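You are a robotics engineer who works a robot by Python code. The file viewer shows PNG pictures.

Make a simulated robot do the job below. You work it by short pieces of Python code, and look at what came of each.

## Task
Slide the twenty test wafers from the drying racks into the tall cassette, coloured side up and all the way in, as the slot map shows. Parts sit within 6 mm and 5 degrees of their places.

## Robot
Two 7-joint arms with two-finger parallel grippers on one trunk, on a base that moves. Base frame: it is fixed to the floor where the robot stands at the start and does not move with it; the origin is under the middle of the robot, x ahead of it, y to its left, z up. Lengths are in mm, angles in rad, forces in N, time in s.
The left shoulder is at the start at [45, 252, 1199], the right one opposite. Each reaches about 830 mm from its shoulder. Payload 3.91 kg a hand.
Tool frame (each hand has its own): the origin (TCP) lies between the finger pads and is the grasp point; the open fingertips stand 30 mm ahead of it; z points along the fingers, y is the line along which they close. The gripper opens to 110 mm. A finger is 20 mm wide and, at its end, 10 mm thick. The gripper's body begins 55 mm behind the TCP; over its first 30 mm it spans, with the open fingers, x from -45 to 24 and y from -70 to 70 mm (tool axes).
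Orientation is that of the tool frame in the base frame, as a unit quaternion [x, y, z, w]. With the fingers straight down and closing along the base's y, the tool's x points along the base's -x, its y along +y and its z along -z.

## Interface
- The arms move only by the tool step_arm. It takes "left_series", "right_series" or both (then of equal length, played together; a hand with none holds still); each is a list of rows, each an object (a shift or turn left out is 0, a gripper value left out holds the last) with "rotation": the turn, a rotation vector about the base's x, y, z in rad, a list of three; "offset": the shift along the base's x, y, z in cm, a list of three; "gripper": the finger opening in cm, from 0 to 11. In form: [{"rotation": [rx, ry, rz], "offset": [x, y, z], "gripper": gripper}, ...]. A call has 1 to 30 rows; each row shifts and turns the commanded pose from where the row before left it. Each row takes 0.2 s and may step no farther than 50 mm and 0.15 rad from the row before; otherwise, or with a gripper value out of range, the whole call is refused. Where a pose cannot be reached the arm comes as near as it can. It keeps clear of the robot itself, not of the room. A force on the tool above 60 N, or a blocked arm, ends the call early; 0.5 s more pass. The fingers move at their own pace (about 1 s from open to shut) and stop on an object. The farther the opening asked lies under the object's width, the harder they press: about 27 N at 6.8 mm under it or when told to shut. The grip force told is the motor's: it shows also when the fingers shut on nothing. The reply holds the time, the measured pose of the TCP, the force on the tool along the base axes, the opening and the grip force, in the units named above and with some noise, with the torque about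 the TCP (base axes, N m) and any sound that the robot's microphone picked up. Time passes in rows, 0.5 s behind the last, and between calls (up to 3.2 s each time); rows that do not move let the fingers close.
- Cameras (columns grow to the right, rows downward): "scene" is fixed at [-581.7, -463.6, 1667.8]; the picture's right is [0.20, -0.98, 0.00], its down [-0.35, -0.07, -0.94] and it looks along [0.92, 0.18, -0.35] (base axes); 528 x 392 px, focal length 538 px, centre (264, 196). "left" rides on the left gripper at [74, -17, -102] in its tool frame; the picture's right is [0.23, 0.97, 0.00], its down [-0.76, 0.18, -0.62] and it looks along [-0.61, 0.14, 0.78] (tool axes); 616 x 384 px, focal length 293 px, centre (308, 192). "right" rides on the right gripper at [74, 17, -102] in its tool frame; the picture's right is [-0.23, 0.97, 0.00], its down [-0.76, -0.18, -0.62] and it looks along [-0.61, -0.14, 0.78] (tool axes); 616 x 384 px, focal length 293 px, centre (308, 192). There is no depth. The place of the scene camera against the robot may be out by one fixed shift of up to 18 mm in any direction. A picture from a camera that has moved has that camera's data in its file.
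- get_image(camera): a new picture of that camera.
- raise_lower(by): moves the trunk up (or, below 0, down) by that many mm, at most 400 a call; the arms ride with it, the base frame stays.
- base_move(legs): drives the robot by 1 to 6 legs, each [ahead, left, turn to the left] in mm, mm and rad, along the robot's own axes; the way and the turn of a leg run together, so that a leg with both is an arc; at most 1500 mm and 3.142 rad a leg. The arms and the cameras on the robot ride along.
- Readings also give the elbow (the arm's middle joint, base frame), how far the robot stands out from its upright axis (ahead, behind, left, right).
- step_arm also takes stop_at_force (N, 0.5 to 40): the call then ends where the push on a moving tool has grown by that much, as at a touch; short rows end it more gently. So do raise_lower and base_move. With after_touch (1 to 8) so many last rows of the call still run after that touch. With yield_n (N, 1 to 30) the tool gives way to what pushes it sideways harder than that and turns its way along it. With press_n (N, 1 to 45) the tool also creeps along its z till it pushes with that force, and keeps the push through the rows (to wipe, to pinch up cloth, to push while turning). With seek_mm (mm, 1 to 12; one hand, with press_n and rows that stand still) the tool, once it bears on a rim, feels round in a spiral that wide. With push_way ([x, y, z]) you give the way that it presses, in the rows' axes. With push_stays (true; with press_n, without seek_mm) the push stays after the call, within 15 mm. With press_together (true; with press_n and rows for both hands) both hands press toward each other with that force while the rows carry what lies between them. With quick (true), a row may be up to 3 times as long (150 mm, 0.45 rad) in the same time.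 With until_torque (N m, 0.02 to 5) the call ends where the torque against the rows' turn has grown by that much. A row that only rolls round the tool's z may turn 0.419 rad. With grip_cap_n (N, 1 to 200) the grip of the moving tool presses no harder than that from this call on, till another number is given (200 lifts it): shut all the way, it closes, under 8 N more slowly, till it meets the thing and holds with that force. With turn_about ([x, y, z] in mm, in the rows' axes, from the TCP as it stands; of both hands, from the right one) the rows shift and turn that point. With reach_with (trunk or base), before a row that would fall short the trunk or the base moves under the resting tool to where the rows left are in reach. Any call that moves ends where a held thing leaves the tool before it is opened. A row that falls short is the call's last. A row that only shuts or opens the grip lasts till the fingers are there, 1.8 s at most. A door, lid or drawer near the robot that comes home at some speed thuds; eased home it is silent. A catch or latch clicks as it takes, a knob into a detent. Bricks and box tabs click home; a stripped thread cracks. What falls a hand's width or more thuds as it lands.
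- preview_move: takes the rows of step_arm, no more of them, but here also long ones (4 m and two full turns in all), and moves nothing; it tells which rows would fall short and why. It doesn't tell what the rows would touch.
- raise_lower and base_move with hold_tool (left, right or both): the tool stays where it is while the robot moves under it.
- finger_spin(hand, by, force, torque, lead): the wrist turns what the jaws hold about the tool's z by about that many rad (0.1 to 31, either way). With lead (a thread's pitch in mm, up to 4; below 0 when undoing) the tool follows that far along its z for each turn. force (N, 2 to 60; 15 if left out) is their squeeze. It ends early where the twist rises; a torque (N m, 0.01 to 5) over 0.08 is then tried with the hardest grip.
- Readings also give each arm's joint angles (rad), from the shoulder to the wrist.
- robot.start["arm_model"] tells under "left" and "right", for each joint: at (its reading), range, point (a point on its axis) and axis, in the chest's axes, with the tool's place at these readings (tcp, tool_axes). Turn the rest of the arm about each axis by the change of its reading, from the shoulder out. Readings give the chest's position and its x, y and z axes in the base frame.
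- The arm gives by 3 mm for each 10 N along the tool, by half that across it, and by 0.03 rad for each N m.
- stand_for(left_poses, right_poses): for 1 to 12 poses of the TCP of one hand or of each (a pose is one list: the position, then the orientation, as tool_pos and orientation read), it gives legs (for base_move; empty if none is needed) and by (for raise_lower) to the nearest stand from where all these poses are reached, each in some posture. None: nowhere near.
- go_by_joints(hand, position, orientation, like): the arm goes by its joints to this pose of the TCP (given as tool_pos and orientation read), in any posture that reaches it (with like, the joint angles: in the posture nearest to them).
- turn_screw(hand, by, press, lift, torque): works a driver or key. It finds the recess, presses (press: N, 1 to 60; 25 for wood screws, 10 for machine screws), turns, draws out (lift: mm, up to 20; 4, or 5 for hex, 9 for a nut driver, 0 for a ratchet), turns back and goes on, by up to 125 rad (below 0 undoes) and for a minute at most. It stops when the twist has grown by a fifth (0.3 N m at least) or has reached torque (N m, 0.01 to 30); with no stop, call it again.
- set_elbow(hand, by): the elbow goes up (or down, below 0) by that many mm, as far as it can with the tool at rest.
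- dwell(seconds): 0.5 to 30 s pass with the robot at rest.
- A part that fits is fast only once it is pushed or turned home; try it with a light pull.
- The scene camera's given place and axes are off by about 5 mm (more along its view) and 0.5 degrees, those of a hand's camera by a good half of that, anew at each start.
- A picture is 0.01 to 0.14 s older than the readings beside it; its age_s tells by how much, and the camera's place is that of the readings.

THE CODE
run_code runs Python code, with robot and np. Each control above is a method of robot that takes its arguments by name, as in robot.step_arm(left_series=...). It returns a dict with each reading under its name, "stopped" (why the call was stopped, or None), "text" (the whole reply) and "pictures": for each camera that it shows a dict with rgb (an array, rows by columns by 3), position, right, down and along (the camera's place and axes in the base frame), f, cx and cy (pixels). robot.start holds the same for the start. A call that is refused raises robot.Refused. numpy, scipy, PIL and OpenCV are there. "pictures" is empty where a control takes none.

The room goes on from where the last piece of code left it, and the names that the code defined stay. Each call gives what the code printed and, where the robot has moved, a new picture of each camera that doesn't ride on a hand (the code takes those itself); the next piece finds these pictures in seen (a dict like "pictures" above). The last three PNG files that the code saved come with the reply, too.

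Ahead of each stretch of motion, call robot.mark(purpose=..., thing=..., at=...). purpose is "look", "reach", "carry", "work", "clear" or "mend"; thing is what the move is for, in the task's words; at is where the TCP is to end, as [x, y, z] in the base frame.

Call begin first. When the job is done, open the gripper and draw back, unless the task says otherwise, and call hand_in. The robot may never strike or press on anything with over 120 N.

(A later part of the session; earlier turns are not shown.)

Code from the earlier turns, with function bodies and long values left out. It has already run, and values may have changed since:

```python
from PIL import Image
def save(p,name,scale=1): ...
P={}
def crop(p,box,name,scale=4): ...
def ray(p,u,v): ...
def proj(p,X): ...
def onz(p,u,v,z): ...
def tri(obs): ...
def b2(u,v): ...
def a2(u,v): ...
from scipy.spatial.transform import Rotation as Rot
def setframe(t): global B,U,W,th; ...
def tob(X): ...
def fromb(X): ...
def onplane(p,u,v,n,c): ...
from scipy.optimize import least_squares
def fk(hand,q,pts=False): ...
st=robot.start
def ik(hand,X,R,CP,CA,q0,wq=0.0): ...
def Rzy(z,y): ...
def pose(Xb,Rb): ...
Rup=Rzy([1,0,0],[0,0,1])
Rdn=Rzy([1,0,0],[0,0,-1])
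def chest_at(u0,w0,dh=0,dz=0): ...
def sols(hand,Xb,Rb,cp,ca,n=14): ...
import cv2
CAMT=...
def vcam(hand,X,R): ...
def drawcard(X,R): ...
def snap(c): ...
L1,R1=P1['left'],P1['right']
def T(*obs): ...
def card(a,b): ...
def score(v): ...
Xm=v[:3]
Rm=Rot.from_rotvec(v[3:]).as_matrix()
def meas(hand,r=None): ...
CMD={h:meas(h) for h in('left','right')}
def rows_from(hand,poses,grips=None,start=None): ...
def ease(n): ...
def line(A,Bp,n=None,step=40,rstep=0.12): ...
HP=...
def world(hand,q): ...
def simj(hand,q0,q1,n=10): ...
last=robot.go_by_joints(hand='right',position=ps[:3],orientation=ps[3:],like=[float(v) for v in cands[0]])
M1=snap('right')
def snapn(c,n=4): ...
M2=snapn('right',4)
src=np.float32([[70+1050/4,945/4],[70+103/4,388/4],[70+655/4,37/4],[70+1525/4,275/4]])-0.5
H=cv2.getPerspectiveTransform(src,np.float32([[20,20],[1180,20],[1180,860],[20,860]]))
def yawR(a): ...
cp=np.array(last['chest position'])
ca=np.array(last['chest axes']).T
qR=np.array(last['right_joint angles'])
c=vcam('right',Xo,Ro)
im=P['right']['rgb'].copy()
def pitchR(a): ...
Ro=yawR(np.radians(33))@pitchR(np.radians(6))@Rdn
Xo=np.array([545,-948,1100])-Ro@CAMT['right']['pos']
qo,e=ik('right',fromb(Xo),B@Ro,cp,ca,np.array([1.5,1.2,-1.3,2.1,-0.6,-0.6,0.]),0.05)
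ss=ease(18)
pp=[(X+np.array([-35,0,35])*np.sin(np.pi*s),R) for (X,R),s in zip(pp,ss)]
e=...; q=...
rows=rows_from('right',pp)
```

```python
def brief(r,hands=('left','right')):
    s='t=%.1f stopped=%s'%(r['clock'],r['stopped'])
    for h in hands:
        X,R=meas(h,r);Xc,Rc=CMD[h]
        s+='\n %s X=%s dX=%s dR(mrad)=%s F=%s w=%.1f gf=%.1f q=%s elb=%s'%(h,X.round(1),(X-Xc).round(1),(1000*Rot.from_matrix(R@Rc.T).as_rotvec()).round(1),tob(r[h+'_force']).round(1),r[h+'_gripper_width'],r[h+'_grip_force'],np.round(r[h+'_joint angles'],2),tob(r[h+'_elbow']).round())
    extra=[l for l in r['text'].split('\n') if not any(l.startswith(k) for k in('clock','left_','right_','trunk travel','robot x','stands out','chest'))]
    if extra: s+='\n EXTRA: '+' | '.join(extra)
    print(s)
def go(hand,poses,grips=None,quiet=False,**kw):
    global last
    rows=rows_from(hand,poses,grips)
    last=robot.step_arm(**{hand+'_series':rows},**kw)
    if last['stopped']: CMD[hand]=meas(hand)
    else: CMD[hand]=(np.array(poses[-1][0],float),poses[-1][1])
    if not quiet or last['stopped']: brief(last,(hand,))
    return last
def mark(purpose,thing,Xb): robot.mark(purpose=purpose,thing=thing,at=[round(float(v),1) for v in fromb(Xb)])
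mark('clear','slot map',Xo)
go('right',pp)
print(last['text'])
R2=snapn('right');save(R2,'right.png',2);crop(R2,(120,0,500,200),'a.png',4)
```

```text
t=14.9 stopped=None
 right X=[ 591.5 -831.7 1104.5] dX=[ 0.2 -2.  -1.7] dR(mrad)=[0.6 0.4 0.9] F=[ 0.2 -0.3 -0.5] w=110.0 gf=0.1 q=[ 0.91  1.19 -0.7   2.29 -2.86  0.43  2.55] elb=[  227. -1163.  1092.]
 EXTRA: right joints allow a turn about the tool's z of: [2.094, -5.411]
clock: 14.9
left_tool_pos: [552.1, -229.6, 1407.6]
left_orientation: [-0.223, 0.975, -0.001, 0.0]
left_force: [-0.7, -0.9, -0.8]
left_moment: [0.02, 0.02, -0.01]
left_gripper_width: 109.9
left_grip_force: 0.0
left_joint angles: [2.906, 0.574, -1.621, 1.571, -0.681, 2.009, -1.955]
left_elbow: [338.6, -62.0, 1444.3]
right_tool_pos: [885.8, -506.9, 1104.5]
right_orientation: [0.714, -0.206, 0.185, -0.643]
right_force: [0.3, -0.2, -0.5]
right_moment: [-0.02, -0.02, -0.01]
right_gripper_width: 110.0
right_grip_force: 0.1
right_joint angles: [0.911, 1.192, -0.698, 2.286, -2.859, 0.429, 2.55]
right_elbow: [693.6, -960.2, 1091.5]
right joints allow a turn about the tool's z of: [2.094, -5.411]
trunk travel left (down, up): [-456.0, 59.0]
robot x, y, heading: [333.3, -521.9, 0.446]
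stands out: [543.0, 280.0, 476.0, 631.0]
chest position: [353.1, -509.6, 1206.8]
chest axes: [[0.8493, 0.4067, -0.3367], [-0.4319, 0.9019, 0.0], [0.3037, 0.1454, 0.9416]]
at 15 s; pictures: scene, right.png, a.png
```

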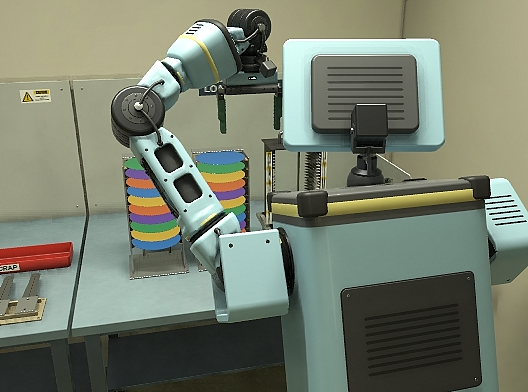

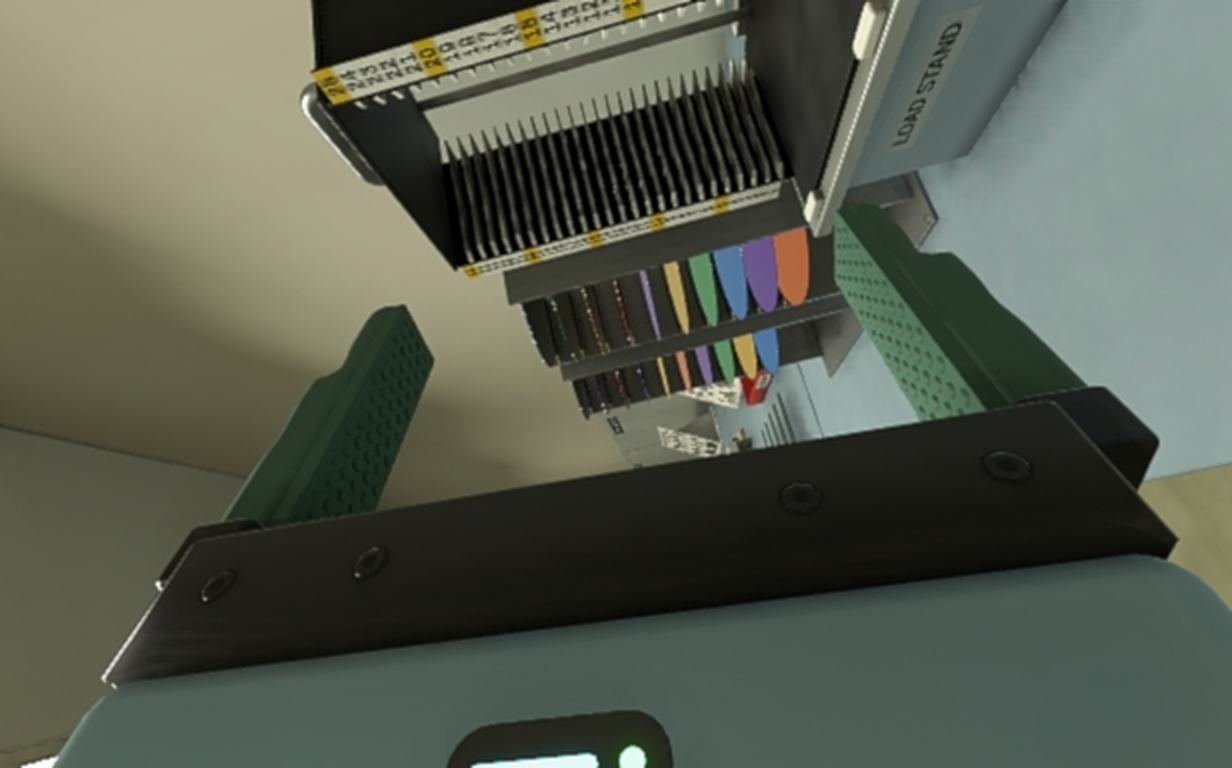

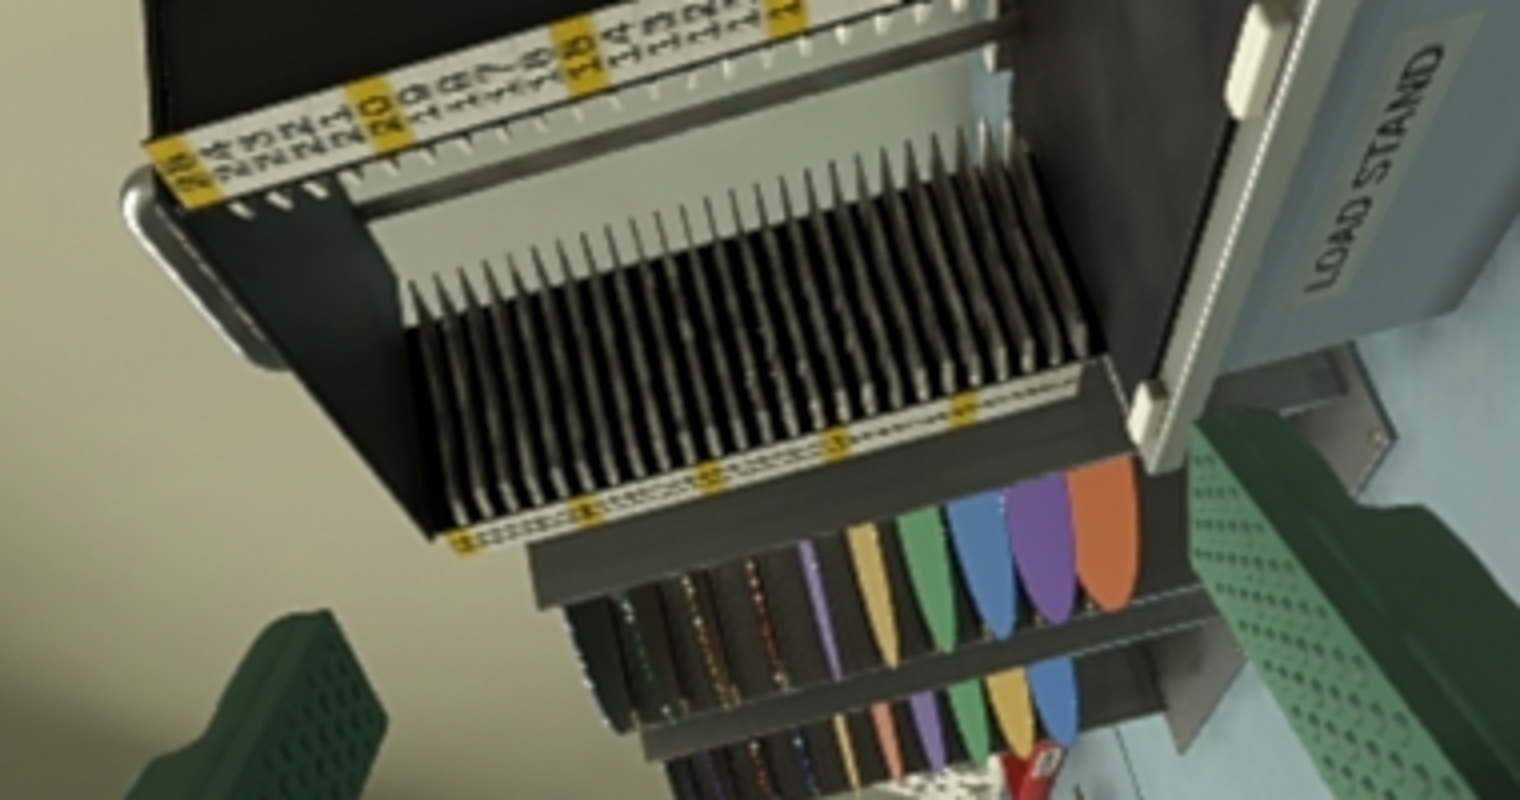

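```python
def camb(p):
    return dict(position=tob(p['position']),right=tob(p['right']),down=tob(p['down']),along=tob(p['along']),f=p['f'],cx=p['cx'],cy=p['cy'],rgb=p['rgb'])
def upright(p,target,f=1200,size=(1100,1100),gain=1.0,gamma=1.0):
    c=camb(p);d=np.array(target,float)-c['position'];a=np.array([d[0],d[1],0]);dist=np.linalg.norm(a);a/=dist
    v=dict(position=c['position'],along=a,down=np.array([0,0,-1.]),right=np.cross([0,0,-1.],a),f=f,cx=size[0]/2,cy=size[1]/2+f*d[2]/dist)
    uu,vv=np.meshgrid(np.arange(size[0])+.5,np.arange(size[1])+.5)
    D=v['along']+v['right']*((uu-v['cx'])/f)[...,None]+v['down']*((vv-v['cy'])/f)[...,None]
    q=proj(c,c['position']+D)-0.5
    im=cv2.remap(np.asarray(c['rgb'],np.float32),q[...,0].astype(np.float32),q[...,1].astype(np.float32),cv2.INTER_CUBIC)
    v['rgb']=(255*np.clip(im*gain/255,0,1)**gamma).astype(np.uint8)
    return v
def ortho(p,axis,val,ar,zr,s=4,gain=1.0,gamma=1.0,grid=None,isb=False):
    # picture laid on the plane (bench axis)=val ; horizontal range ar, vertical range zr
    c=p if isb else camb(p)
    n=(int(abs(ar[1]-ar[0])*s),int(abs(zr[1]-zr[0])*s))
    aa=ar[0]+np.sign(ar[1]-ar[0])*(np.arange(n[0])+.5)/s;zz=zr[0]+np.sign(zr[1]-zr[0])*(np.arange(n[1])+.5)/s
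    A,Zz=np.meshgrid(aa,zz);Vv=np.full_like(A,val)
    X=np.stack({0:(Vv,A,Zz),1:(A,Vv,Zz),2:(Zz,A,Vv)}[axis],-1)
    q=proj(c,X)-0.5
    im=cv2.remap(np.asarray(c['rgb'],np.float32),q[...,0].astype(np.float32),q[...,1].astype(np.float32),cv2.INTER_CUBIC)
    im=(255*np.clip(im*gain/255,0,1)**gamma).astype(np.uint8).copy()
    if grid:
        for a in np.arange(np.ceil(min(ar)/grid)*grid,max(ar),grid):
            x=int(abs(a-ar[0])*s);cv2.line(im,(x,0),(x,14),(255,0,0),1);cv2.putText(im,str(int(a)),(x+2,26),0,0.4,(255,0,0),1)
        for z in np.arange(np.ceil(min(zr)/grid)*grid,max(zr),grid):
            y=int(abs(z-zr[0])*s);cv2.line(im,(0,y),(14,y),(255,0,0),1);cv2.putText(im,str(int(z)),(16,y+4),0,0.4,(255,0,0),1)
    return im
V2=upright(R2,[770,-600,1070],f=1000,size=(1100,1300),gamma=0.7);Image.fromarray(V2['rgb']).save('a.png')
print({k:v for k,v in V2.items() if k!='rgb'})
```

```text
{'position': array([ 545.38, -951.29, 1099.  ]), 'along': array([0.54, 0.84, 0.  ]), 'down': array([ 0.,  0., -1.]), 'right': array([ 0.84, -0.54,  0.  ]), 'f': 1000, 'cx': 550.0, 'cy': np.float64(580.44988185923)}
at 15 s; pictures: a.png
```

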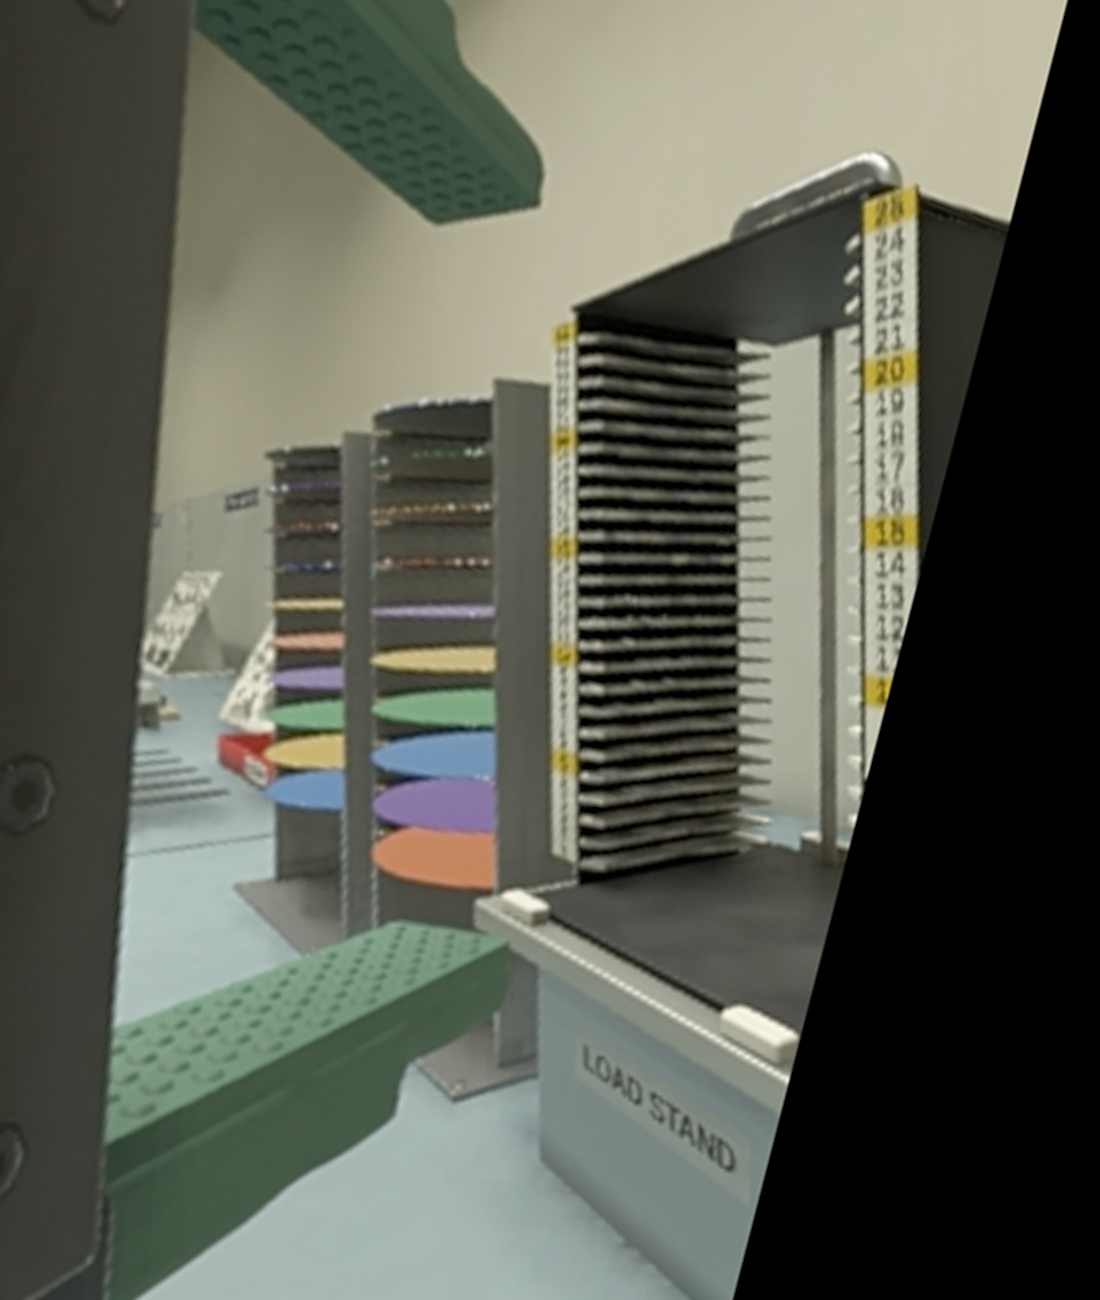

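```python
cp=np.array(last['chest position']);ca=np.array(last['chest axes']).T
qL0=np.array(last['left_joint angles'])
Xp=np.array([610,-440,1088.])
for a in sols('left',Xp,Rup,cp,ca): print(round(a[0],2),a[1],a[2].round())
qp,e=ik('left',fromb(Xp),B@Rup,cp,ca,np.array([1.3,0.7,-1.2,2.2,-0.5,-1.2,-0.1]),0.05);print(qp,e)
simj('left',qL0,qp)
for x in[(600,-231,1205),(600,-360,1205),(600,-440,1205),(600,-655,1217),(745,-655,1217),(600,-655,976),(745,-655,970),(600,-231,935),(770,-231,935),(600,-440,935),(770,-440,935),(770,-231,1205)]:
    q,e=ik('left',fromb(x),B@Rup,cp,ca,qp,1.0);print(x,q,round(e,2),world('left',q)[2][3].round())
```

```text
0.25 [ 1.99  0.72 -2.05  2.26 -0.25 -1.56  0.37] [ 388. -156. 1205.]
0.25 [ 1.52  0.79 -1.53  2.26 -0.37 -1.45  0.01] [ 354. -139. 1103.]
0.25 [ 0.88  0.58 -0.81  2.26 -0.47 -1.21 -0.52] [ 287. -192.  962.]
0.25 [ 0.77  0.47 -0.67  2.26 -0.47 -1.14 -0.67] [ 268. -221.  932.]
0.25 [ 0.71  0.4  -0.6   2.26 -0.46 -1.1  -0.76] [ 256. -242.  917.]
0.25 [ 0.66  0.33 -0.53  2.26 -0.46 -1.06 -0.86] [ 245. -264.  904.]
0.25 [ 0.63  0.27 -0.48  2.26 -0.45 -1.02 -0.94] [ 237. -282.  896.]
0.25 [ 0.62  0.26 -0.47  2.26 -0.44 -1.02 -0.95] [ 236. -285.  894.]
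0.18 [ 0.69  0.37 -0.57  2.26  2.68  1.08  2.34] [ 251. -252.  911.]
0.12 [ 0.54  0.07 -0.35  2.26  2.75  0.93  1.96] [ 215. -343.  879.]
0.01 [ 1.71  0.79 -1.74  2.26  2.81  1.5  -2.99] [ 369. -141. 1142.]
0.0 [-0.92  2.56  0.81  2.26 -0.15 -1.61  0.61] [ 403. -191. 1269.]
[ 1.21  0.75 -1.19  2.26 -0.43 -1.35 -0.21] 0.0001085496026135405
0.0 tcp [ 404. -441. 1409.] min [ 309. -511. 1379.] max [ 450. -370. 1539.] elb [ 283. -201. 1447.] wr [ 404. -440. 1599.]
0.1 tcp [ 436. -502. 1364.] min [ 345. -573. 1316.] max [ 494. -414. 1492.] elb [ 319. -195. 1415.] wr [ 447. -445. 1544.]
0.2 tcp [ 458. -558. 1334.] min [ 375. -627. 1276.] max [ 530. -461. 1458.] elb [ 350. -190. 1377.] wr [ 478. -448. 1487.]
0.3 tcp [ 476. -603. 1318.] min [ 403. -662. 1261.] max [ 560. -510. 1439.] elb [ 373. -184. 1336.] wr [ 500. -450. 1428.]
0.4 tcp [ 498. -632. 1312.] min [ 431. -675. 1256.] max [ 585. -524. 1427.] elb [ 389. -179. 1292.] wr [ 512. -451. 1369.]
0.5 tcp [ 526. -641. 1306.] min [ 449. -674. 1245.] max [ 602. -517. 1405.] elb [ 397. -174. 1246.] wr [ 514. -451. 1312.]
0.6 tcp [ 560. -630. 1293.] min [ 477. -676. 1233.] max [ 631. -493. 1368.] elb [ 397. -169. 1200.] wr [ 508. -451. 1257.]
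0.7 tcp [ 594. -600. 1265.] min [ 497. -648. 1179.] max [ 663. -457. 1321.] elb [ 390. -164. 1155.] wr [ 495. -449. 1207.]
0.8 tcp [ 620. -555. 1219.] min [ 524. -595. 1124.] max [ 679. -416. 1278.] elb [ 375. -159. 1113.] wr [ 475. -447. 1162.]
0.9 tcp [ 627. -500. 1158.] min [ 524. -540. 1070.] max [ 672. -376. 1225.] elb [ 354. -154. 1074.] wr [ 450. -444. 1122.]
1.0 tcp [ 610. -440. 1088.] min [ 480. -485. 1018.] max [ 640. -345. 1158.] elb [ 327. -150. 1039.] wr [ 420. -440. 1088.]
(600, -231, 1205) [ 1.39  1.47 -1.    2.31  0.06 -0.81 -0.1 ] 0.01 [ 177.  -29. 1184.]
(600, -360, 1205) [ 1.41  1.02 -0.99  2.4   0.02 -1.29 -0.29] 0.01 [ 297.  -85. 1121.]
(600, -440, 1205) [ 1.45  0.72 -1.05  2.36 -0.09 -1.52 -0.38] 0.0 [ 365. -156. 1093.]
(600, -655, 1217) [ 1.54  0.02 -1.2   1.93 -0.34 -1.75 -0.46] 0.01 [ 437. -375. 1089.]
(745, -655, 1217) [ 1.64 -0.   -1.15  1.42 -0.26 -1.3  -0.37] 0.01 [ 446. -383. 1121.]
(600, -655, 976) [ 1.13  0.1  -1.44  1.69 -0.77 -1.48 -0.1 ] 0.01 [ 361. -350.  966.]
(745, -655, 970) [ 1.3  -0.03 -1.37  1.13 -0.69 -1.11  0.09] 0.01 [ 397. -393. 1013.]
(600, -231, 935) [ 0.97  1.22 -1.33  1.94 -0.97 -0.91  0.61] 0.02 [ 208.  -55. 1088.]
(770, -231, 935) [ 1.17  0.82 -1.19  1.31 -1.   -0.54  0.64] 0.03 [ 308. -131. 1041.]
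(600, -440, 935) [ 1.    0.71 -1.37  1.99 -0.82 -1.24  0.11] 0.01 [ 290. -161.  989.]
(770, -440, 935) [ 1.22  0.46 -1.29  1.36 -0.75 -0.86  0.24] 0.01 [ 364. -232. 1007.]
(770, -231, 1205) [ 1.58  1.01 -1.1   1.67  0.14 -0.62 -0.36] 0.01 [ 312.  -89. 1148.]
at 15 s; pictures: none, as the robot has not moved
```

```python
qp,e=ik('left',fromb(Xp),B@Rup,cp,ca,np.array([1.42,0.79,-1.42,2.26,-0.4,-1.4,-0.07]),0.05)
ps=pose(Xp,Rup)
mark('reach','purple wafer for slot 25',Xp)
last=robot.go_by_joints(hand='left',position=ps[:3],orientation=ps[3:],like=[float(v) for v in qp])
CMD['left']=(Xp,Rup);brief(last)
L3=snapn('left');R3=snapn('right');S3=snapn('scene')
save(L3,'left.png',2)
V3=upright(L3,[800,-520,1070],f=900,size=(1100,1300),gamma=0.8);Image.fromarray(V3['rgb']).save('a.png')
print({k:v for k,v in V3.items() if k!='rgb'})
crop(S3,(110,120,340,300),'b.png',6)
```

```text
Traceback (most recent call last):
  File "code20", line 4, in <module>
    last=robot.go_by_joints(hand='left',position=ps[:3],orientation=ps[3:],like=[float(v) for v in qp])
Refused: it found no way there; nothing moved
at 15 s; pictures: scene
```

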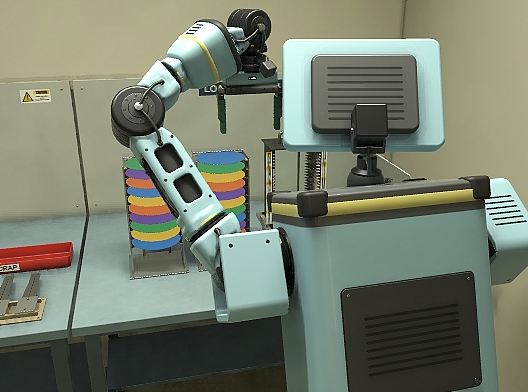

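```python
Xp=np.array([600,-495,1088.])
qp,e=ik('left',fromb(Xp),B@Rup,cp,ca,np.array([1.42,0.65,-1.42,2.24,-0.4,-1.5,-0.07]),0.05)
A0=world('left',qL0)[0];dv=(Xp-A0)/np.linalg.norm(Xp-A0)
print(qp,[round(float(np.linalg.norm(np.cross(world('left',qL0+(qp-qL0)*s)[0]-A0,dv)))) for s in np.linspace(0,1,11)])
print(np.min([ (HP@world('left',qL0+(qp-qL0)*s)[1].T+world('left',qL0+(qp-qL0)*s)[0]).min(0) for s in np.linspace(0,1,21)],0))
ps=pose(Xp,Rup)
mark('reach','purple wafer for slot 25',Xp)
last=robot.go_by_joints(hand='left',position=ps[:3],orientation=ps[3:],like=[float(v) for v in qp])
CMD['left']=(Xp,Rup);brief(last)
L3=snapn('left');R3=snapn('right');S3=snapn('scene')
save(L3,'left.png',2)
V3=upright(L3,[800,-560,1070],f=900,size=(1100,1300),gamma=0.8);Image.fromarray(V3['rgb']).save('a.png')
print({k:v for k,v in V3.items() if k!='rgb'})
crop(S3,(110,120,340,300),'b.png',6)
```

```text
[ 1.42  0.61 -1.44  2.22 -0.42 -1.55 -0.11] [0, 58, 114, 161, 194, 210, 207, 185, 142, 80, 0]
[ 309.07 -712.08 1018.  ]
t=20.9 stopped=None
 left X=[ 601.  -495.4 1088.9] dX=[ 1.  -0.4  0.9] dR(mrad)=[-1.5  2.4  2.8] F=[-0.8 -1.2 -0.5] w=109.9 gf=0.1 q=[ 1.71  0.6  -1.74  2.23 -0.3  -1.65  0.12] elb=[ 405. -192. 1133.]
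 right X=[ 590.9 -829.9 1105.5] dX=[-0.4 -0.2 -0.7] dR(mrad)=[-0.4  1.3  1.3] F=[ 0.1 -0.4 -1. ] w=110.0 gf=0.1 q=[ 0.9   1.19 -0.67  2.29 -2.84  0.44  2.52] elb=[  226. -1163.  1089.]
{'position': array([ 497.64, -421.4 , 1070.9 ]), 'along': array([ 0.91, -0.42,  0.  ]), 'down': array([ 0.,  0., -1.]), 'right': array([-0.42, -0.91, -0.  ]), 'f': 900, 'cx': 550.0, 'cy': np.float64(647.5647642760595)}
at 21 s; pictures: scene, left.png, a.png, b.png
```

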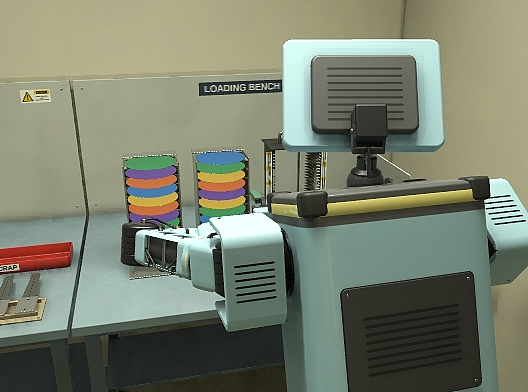

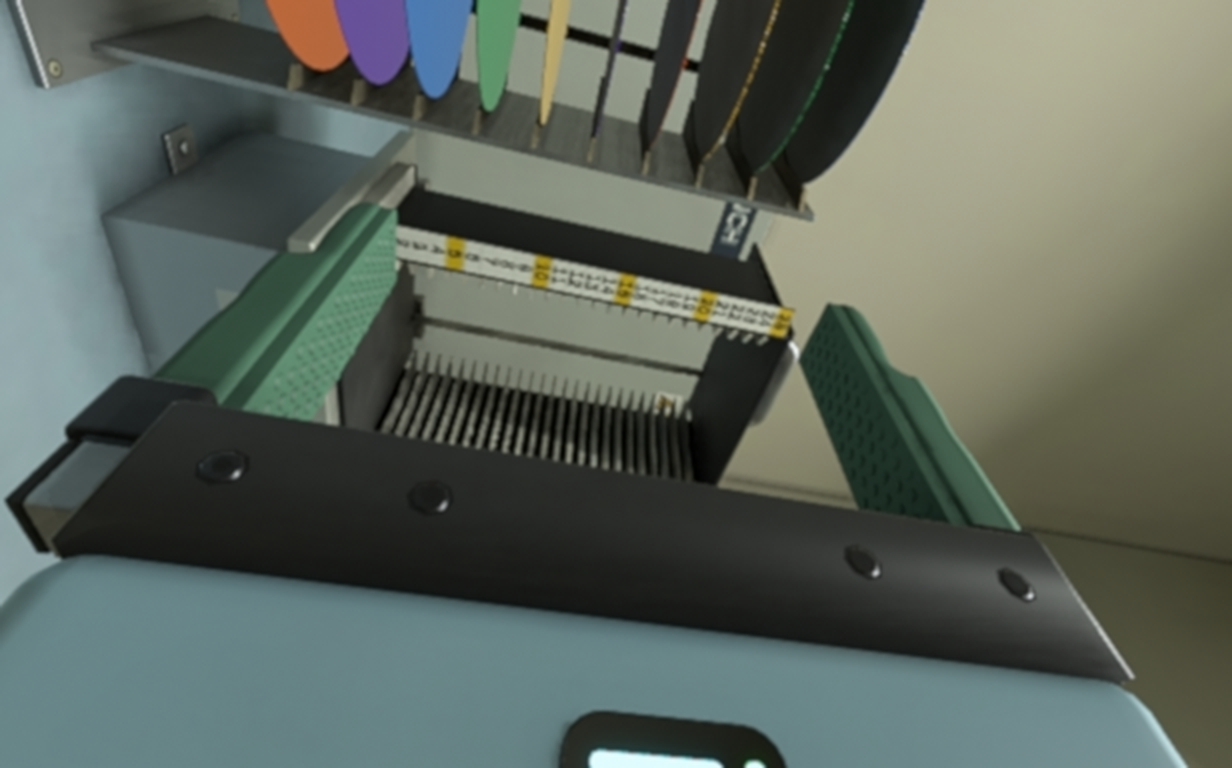

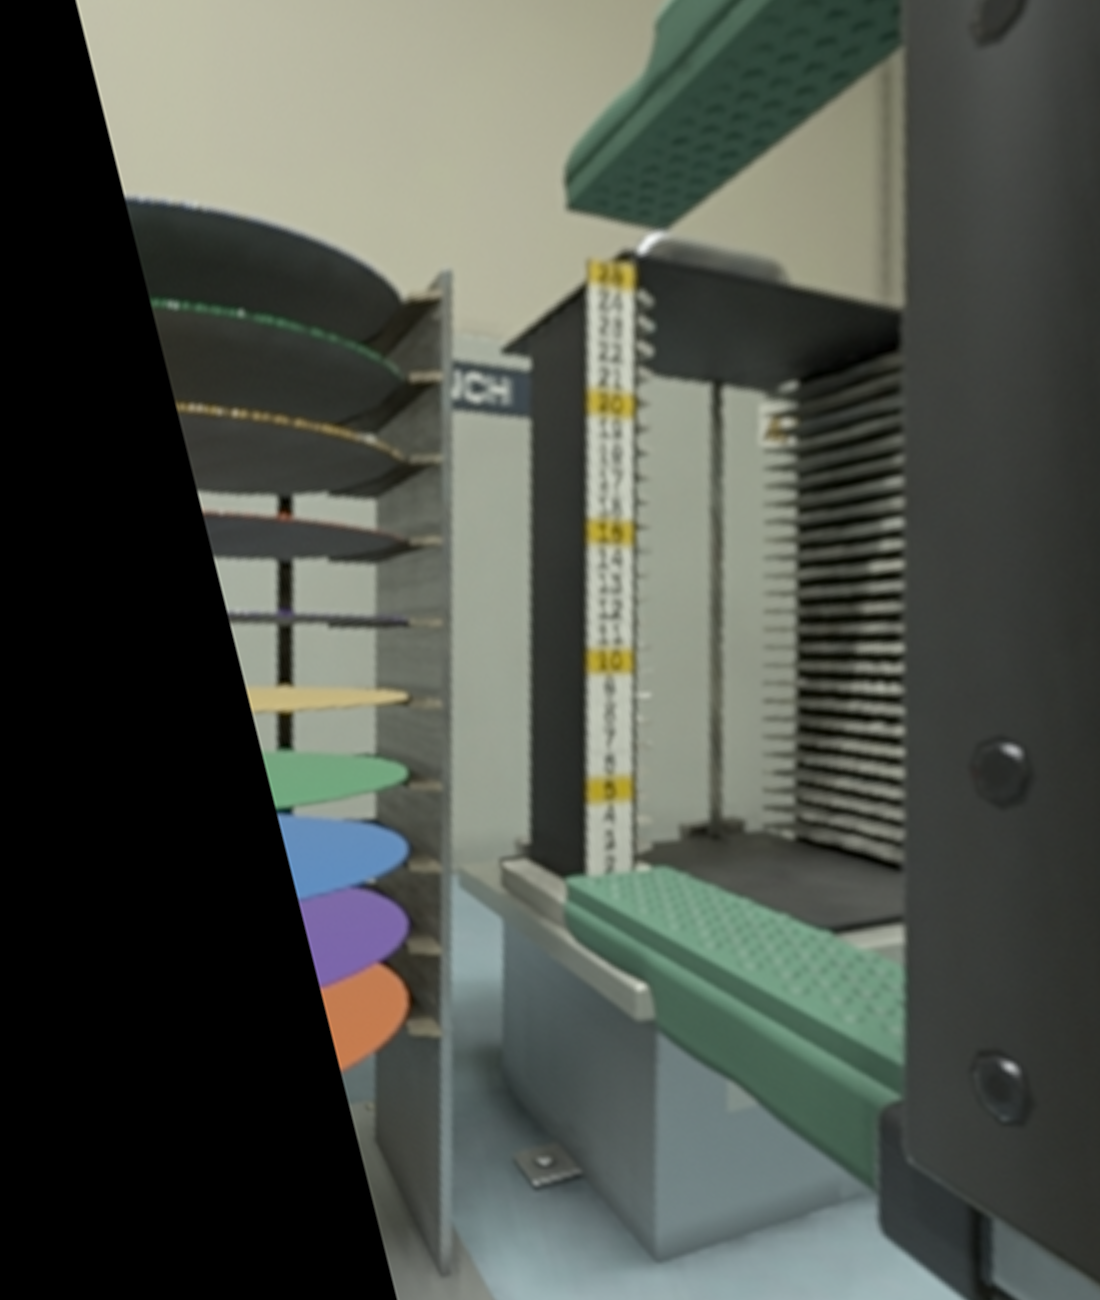

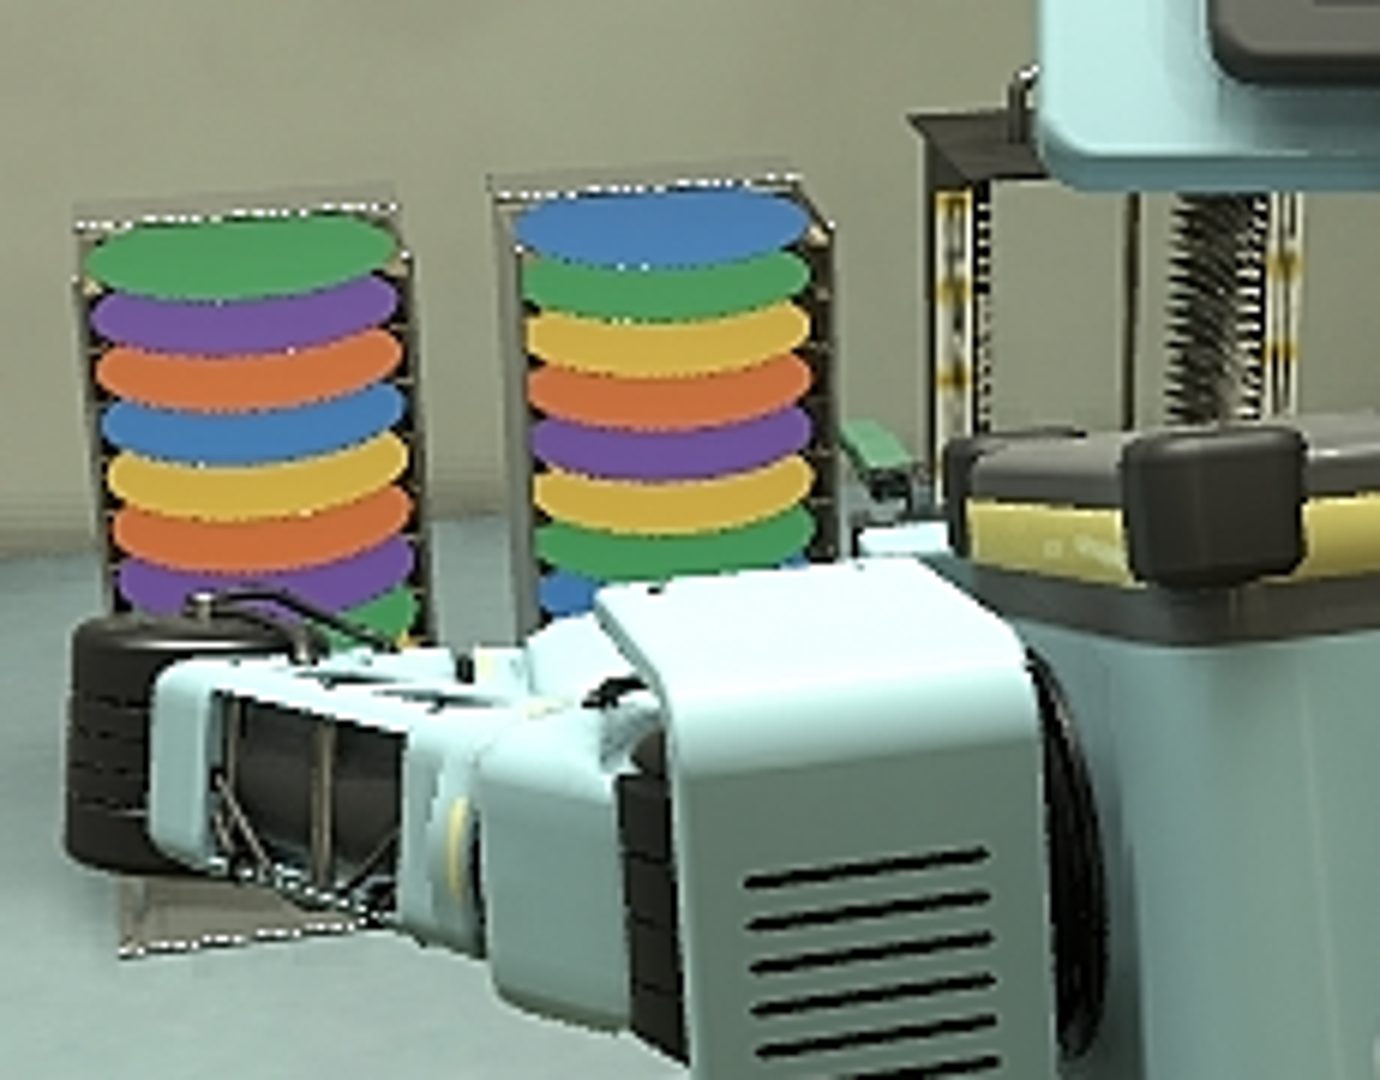

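```python
np.set_printoptions(precision=2)
X,R=meas('left');c=camb(L3)
print('cam in tool',R.T@(c['position']-X),R.T@c['right'],R.T@c['down'],R.T@c['along'])
X2,R2_=meas('right');c2=camb(R3)
print('cam in tool',R2_.T@(c2['position']-X2),R2_.T@c2['right'],R2_.T@c2['down'],R2_.T@c2['along'])
for k in('left','right'):
    p=P[k];Xs=np.array(st[k+'_tool_pos']);Rs=Rot.from_quat(st[k+'_orientation']).as_matrix()
    print(k,Rs.T@(p['position']-Xs),np.round(Rs.T@p['along'],4).tolist())
print(np.round(R.T@c['along'],4).tolist())
for t in([10,55,30],[-10,55,30],[10,-55,30],[-10,-55,30]):
    print(t,proj(V3,X+R@np.array(t)),proj(c,X+R@np.array(t)))
crop(L3,(160,85,220,160),'a.png',14);crop(L3,(380,135,450,210),'b.png',14)
```

```text
cam in tool [  74.31  -18.13 -103.15] [ 0.23  0.97 -0.  ] [-0.76  0.18 -0.62] [-0.61  0.14  0.78]
cam in tool [  74.95   16.68 -103.13] [-0.23  0.97  0.  ] [-0.76 -0.18 -0.62] [-0.61 -0.14  0.78]
left [  73.23  -16.66 -102.71] [-0.605, 0.1416, 0.7835]
right [  72.6    16.3  -102.19] [-0.61, -0.1401, 0.78]
[-0.6077, 0.1427, 0.7812]
[10, 55, 30] [564.55 204.04] [415.82 151.32]
[-10, 55, 30] [668.3  227.65] [399.88 181.25]
[10, -55, 30] [566.16 873.41] [200.13 105.43]
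[-10, -55, 30] [669.93 861.11] [200.   142.21]
at 21 s; pictures: a.png, b.png
```

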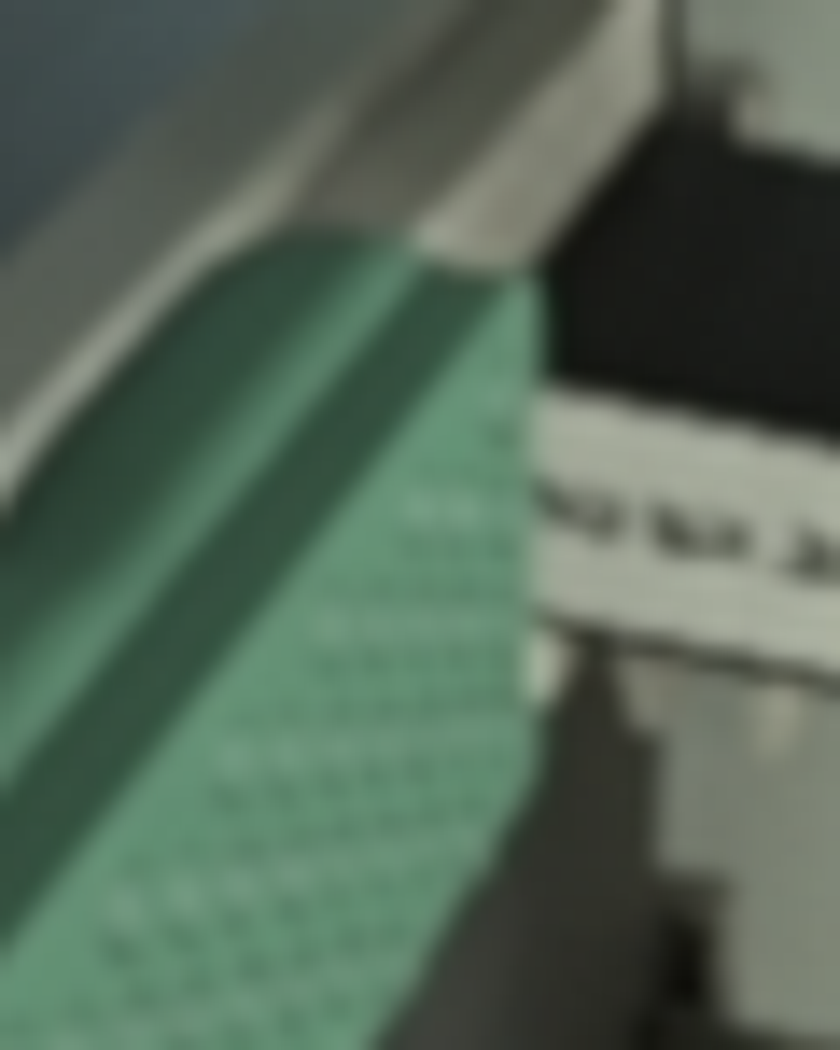

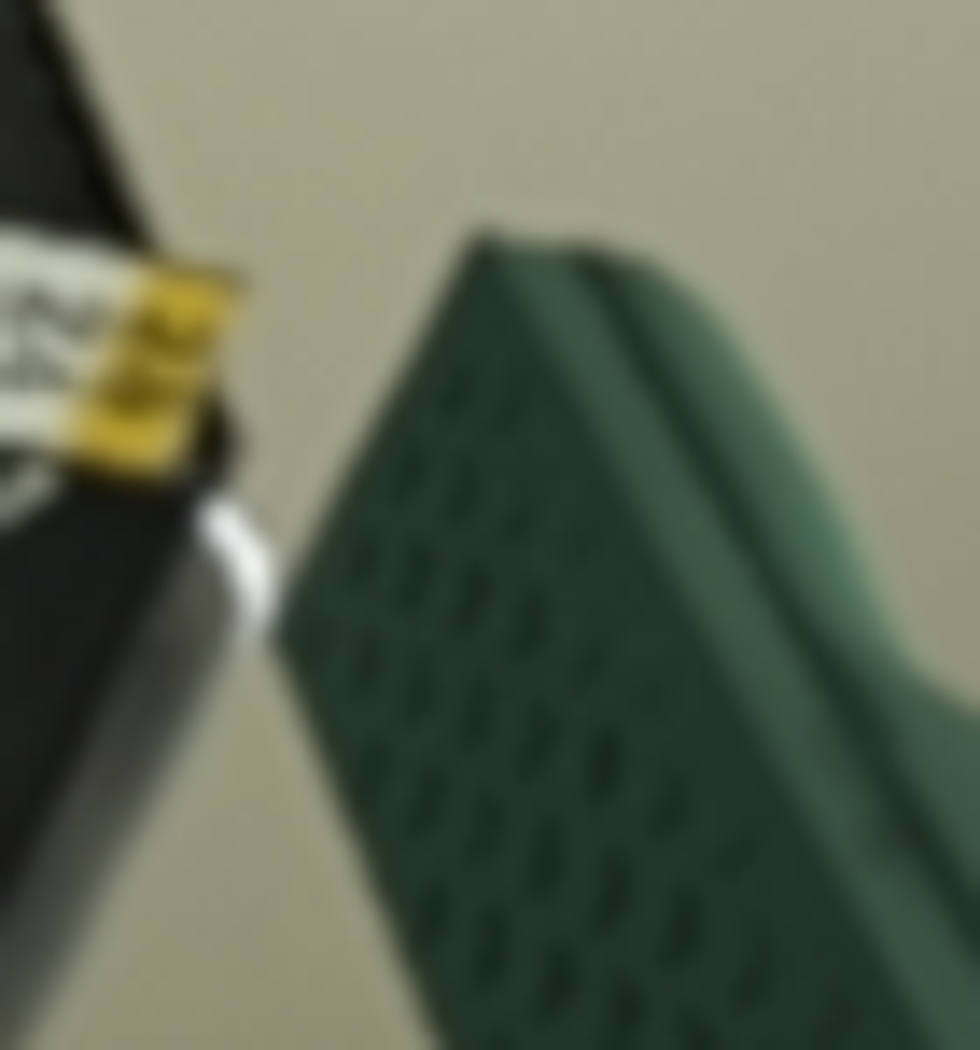

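```python
np.set_printoptions(precision=3)
print(tob(R2['position']),tob(R3['position']),tob(R2['along']),tob(R3['along']))
for i in range(3):
    r=robot.get_image(camera='left');p=r['pictures']['left'];print(p['position'],p['along'].tolist(),p['age_s'],r['text'][:200],r['taken'])
print(P['left']['position'],L1['position'],M1['position'])
from scipy import ndimage as ndi
def yellow(p,box=None):
    a=np.asarray(p['rgb'],float);y=(a[...,0]+a[...,1])/2-a[...,2]
    yn=y/(a.sum(-1)/3+20)
    m=(yn>0.5)&(a[...,0]>a[...,1]*1.0)&(a[...,1]>0.7*a[...,0])
    lab,n=ndi.label(ndi.binary_closing(m,iterations=1));out=[]
    for i in range(1,n+1):
        mm=lab==i
        if 6<mm.sum()<400:
            mm=ndi.binary_dilation(mm,iterations=2);wt=np.clip((yn-0.25)/0.5,0,1)*mm
            cy,cx=ndi.center_of_mass(wt);out.append((cx+.5,cy+.5,wt.sum()))
    return np.array(out)
print(yellow(L3));print(yellow(R3))
```

```text
[ 545.376 -951.289 1099.   ] [ 544.385 -949.62  1099.8  ] [0.332 0.941 0.059] [0.333 0.941 0.058]
[ 628.5 -173.8 1070.9] [0.9649, -0.221, 0.1418] 0.11 taken 
[ 628.5 -173.8 1070.9] [0.9649, -0.221, 0.1418] 0.11 taken 
[ 628.5 -173.8 1070.9] [0.9649, -0.221, 0.1418] 0.11 taken 
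[ 253.4  149.  1510.7] [ 491.9 -276.7 1510.7] [1123.4 -807.9 1324.2]
[[227.562 126.486 130.883]
 [270.944 135.526 119.304]
 [312.752 144.365 111.62 ]
 [352.633 152.96  105.061]
 [390.981 162.099  97.633]]
[[316.528   4.524  85.41 ]
 [264.685  12.951 207.694]
 [214.87   27.572 198.932]
 [165.694  42.205 197.582]
 [360.884 101.604  54.162]
 [329.028 110.296  49.505]
 [297.518 118.744  47.113]
 [266.483 126.994  45.539]
 [235.77  134.721  36.3  ]
 [373.002 177.956 102.68 ]]
at 21 s; pictures: none, as the robot has not moved
```

```python
np.set_printoptions(precision=2)
yl=yellow(L3);yr=yellow(R3)
for i,n in enumerate((5,10,15,20,25)):
    X,e=tri([(L3,*yl[i,:2]),(R3,*yr[4+i,:2])]);print(n,tob(X),e)
# each camera alone, from the 10 mm pitch
def fitcol(p,pts,ns):
    c=camb(p)
    s=least_squares(lambda v:(proj(c,[[v[0],v[1],v[2]+10*(n-1)] for n in ns])-pts).ravel(),[800,-600,970]);return s.x,s.fun.round(2)
print(fitcol(L3,yl[:,:2],(5,10,15,20,25)));print(fitcol(R3,yr[4:9,:2],(5,10,15,20,25)));print(fitcol(R3,yr[1:4,:2],(15,20,25)))
def circle(cu,cw,z,r=75,n=120):
    a=np.linspace(0,2*np.pi,n);return np.stack([cu+r*np.cos(a),cw+r*np.sin(a),np.full(n,z)],1)
def draw(v,curves,col=(255,0,0),im=None):
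    im=v['rgb'].copy() if im is None else im
    for cv in curves:
        q=((proj(v,cv)-0.5)*16).round().astype(np.int32);cv2.polylines(im,[q],False,col,1,cv2.LINE_AA,4)
    return im
V3=upright(L3,[830,-500,1060],f=1300,size=(800,1400),gamma=0.8)
Image.fromarray(draw(V3,[circle(848,-438,933+30*i) for i in range(10)])).save('a.png')
VR=upright(R3,[800,-400,1060],f=2200,size=(800,1400),gamma=0.8)
Image.fromarray(draw(VR,[circle(848,-438,933+30*i) for i in range(10)]+[circle(848,-228,933+30*i) for i in range(10)])).save('b.png')
```

```text
5 [ 790.45 -579.43 1018.43] [0.0, 0.0]
10 [ 790.18 -579.3  1065.92] [0.1, 0.1]
15 [ 790.02 -579.4  1113.53] [0.1, 0.1]
20 [ 789.86 -579.72 1160.91] [0.2, 0.2]
25 [ 789.6  -581.03 1208.32] [0.2, 0.2]
(array([ 805.63, -588.21,  975.63]), array([-0.13,  0.43, -0.02,  0.43, -0.11,  0.25,  0.06, -0.02,  0.21, -1.16]))
(array([ 802.91, -560.39,  974.25]), array([-0.  ,  0.13, -0.02, -0.08,  0.02, -0.17, -0.02, -0.15,  0.02,  0.28]))
(array([ 801.44, -745.91,  974.46]), array([ 0.14,  0.22, -0.13,  0.1 , -0.02, -0.33]))
at 21 s; pictures: a.png, b.png
```

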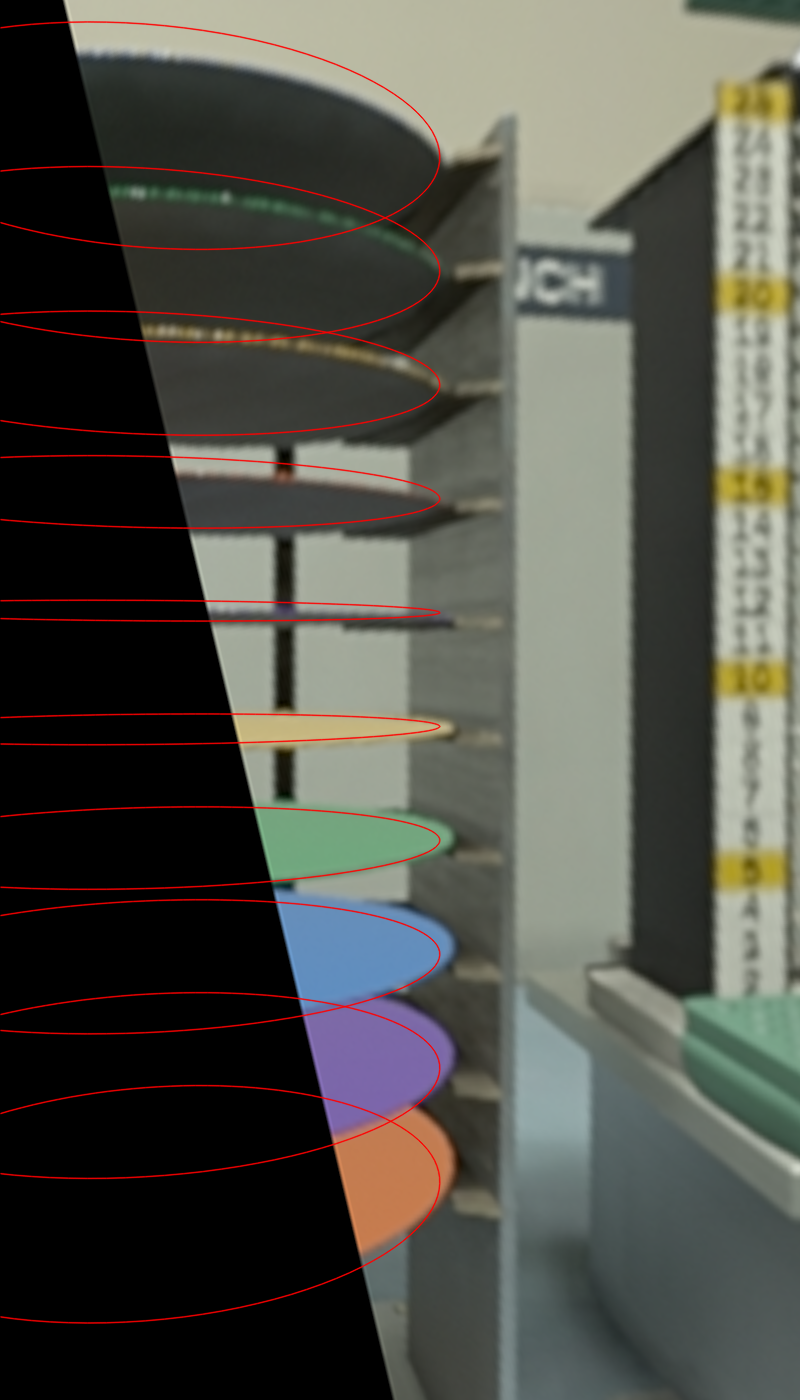

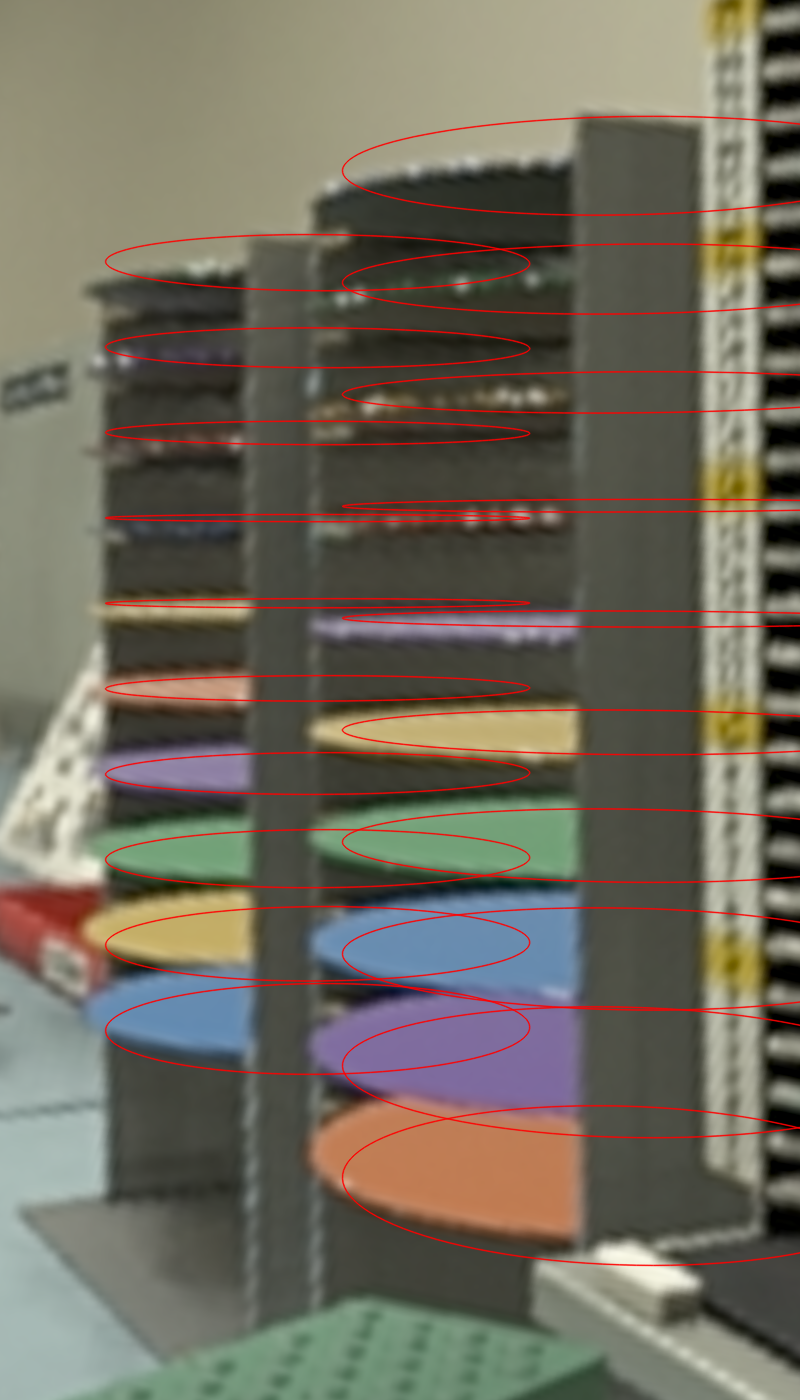

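```python
COL={'blue':(70,125,200),'green':(70,160,85),'gold':(215,175,65),'orange':(220,110,55),'purple':(115,75,160)}
def samp(img,q):
    q=np.asarray(q,np.float32)-0.5
    return cv2.remap(np.asarray(img,np.float32),q[...,0],q[...,1],cv2.INTER_LINEAR)
def rimpts(c,cu,cw,z,r,angs,rad=3.5):
    # edge points on the rim: where the colour just inside changes to the one outside
    out=[]
    for a in angs:
        X=lambda a:np.array([cu+r*np.cos(a),cw+r*np.sin(a),z])
        q=proj(c,X(a));t=proj(c,X(a+.01))-proj(c,X(a-.01));t/=np.linalg.norm(t);n=np.array([t[1],-t[0]])
        if n@(q-proj(c,[cu,cw,z]))<0:n=-n
        if not(4<q[0]<c['rgb'].shape[1]-4 and 4<q[1]<c['rgb'].shape[0]-4): continue
        s=np.arange(-rad,rad+.01,.25)
        pr=samp(c['rgb'],(q+s[:,None]*n)[None])[0]
        g=np.linalg.norm(pr[4:]-pr[:-4],axis=1);ss=s[2:-2];k=g.argmax()
        if g[k]<14 or k in(0,len(g)-1): continue
        wgt=np.clip(g-0.6*g[k],0,None)*(abs(ss-ss[k])<1.3);out.append((a,*(q+n*(wgt@ss/wgt.sum())),*n))
    return np.array(out).reshape(-1,5)
D=np.radians
rk={1:[848,-228,938.],2:[846,-440,938.]};pitch=28.;r=75
Image.fromarray(draw(V3,[circle(rk[2][0],rk[2][1],rk[2][2]+pitch*i) for i in range(10)])).save('a.png')
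Image.fromarray(draw(VR,[circle(rk[k][0],rk[k][1],rk[k][2]+pitch*i) for i in range(10) for k in(1,2)])).save('b.png')
VL1=upright(L1,[800,-340,1000],f=700,size=(1000,900))
Image.fromarray(draw(VL1,[circle(rk[k][0],rk[k][1],rk[k][2]+pitch*i) for i in range(6) for k in(1,2)])).save('c.png')
```

```text
at 21 s; pictures: a.png, b.png, c.png
```

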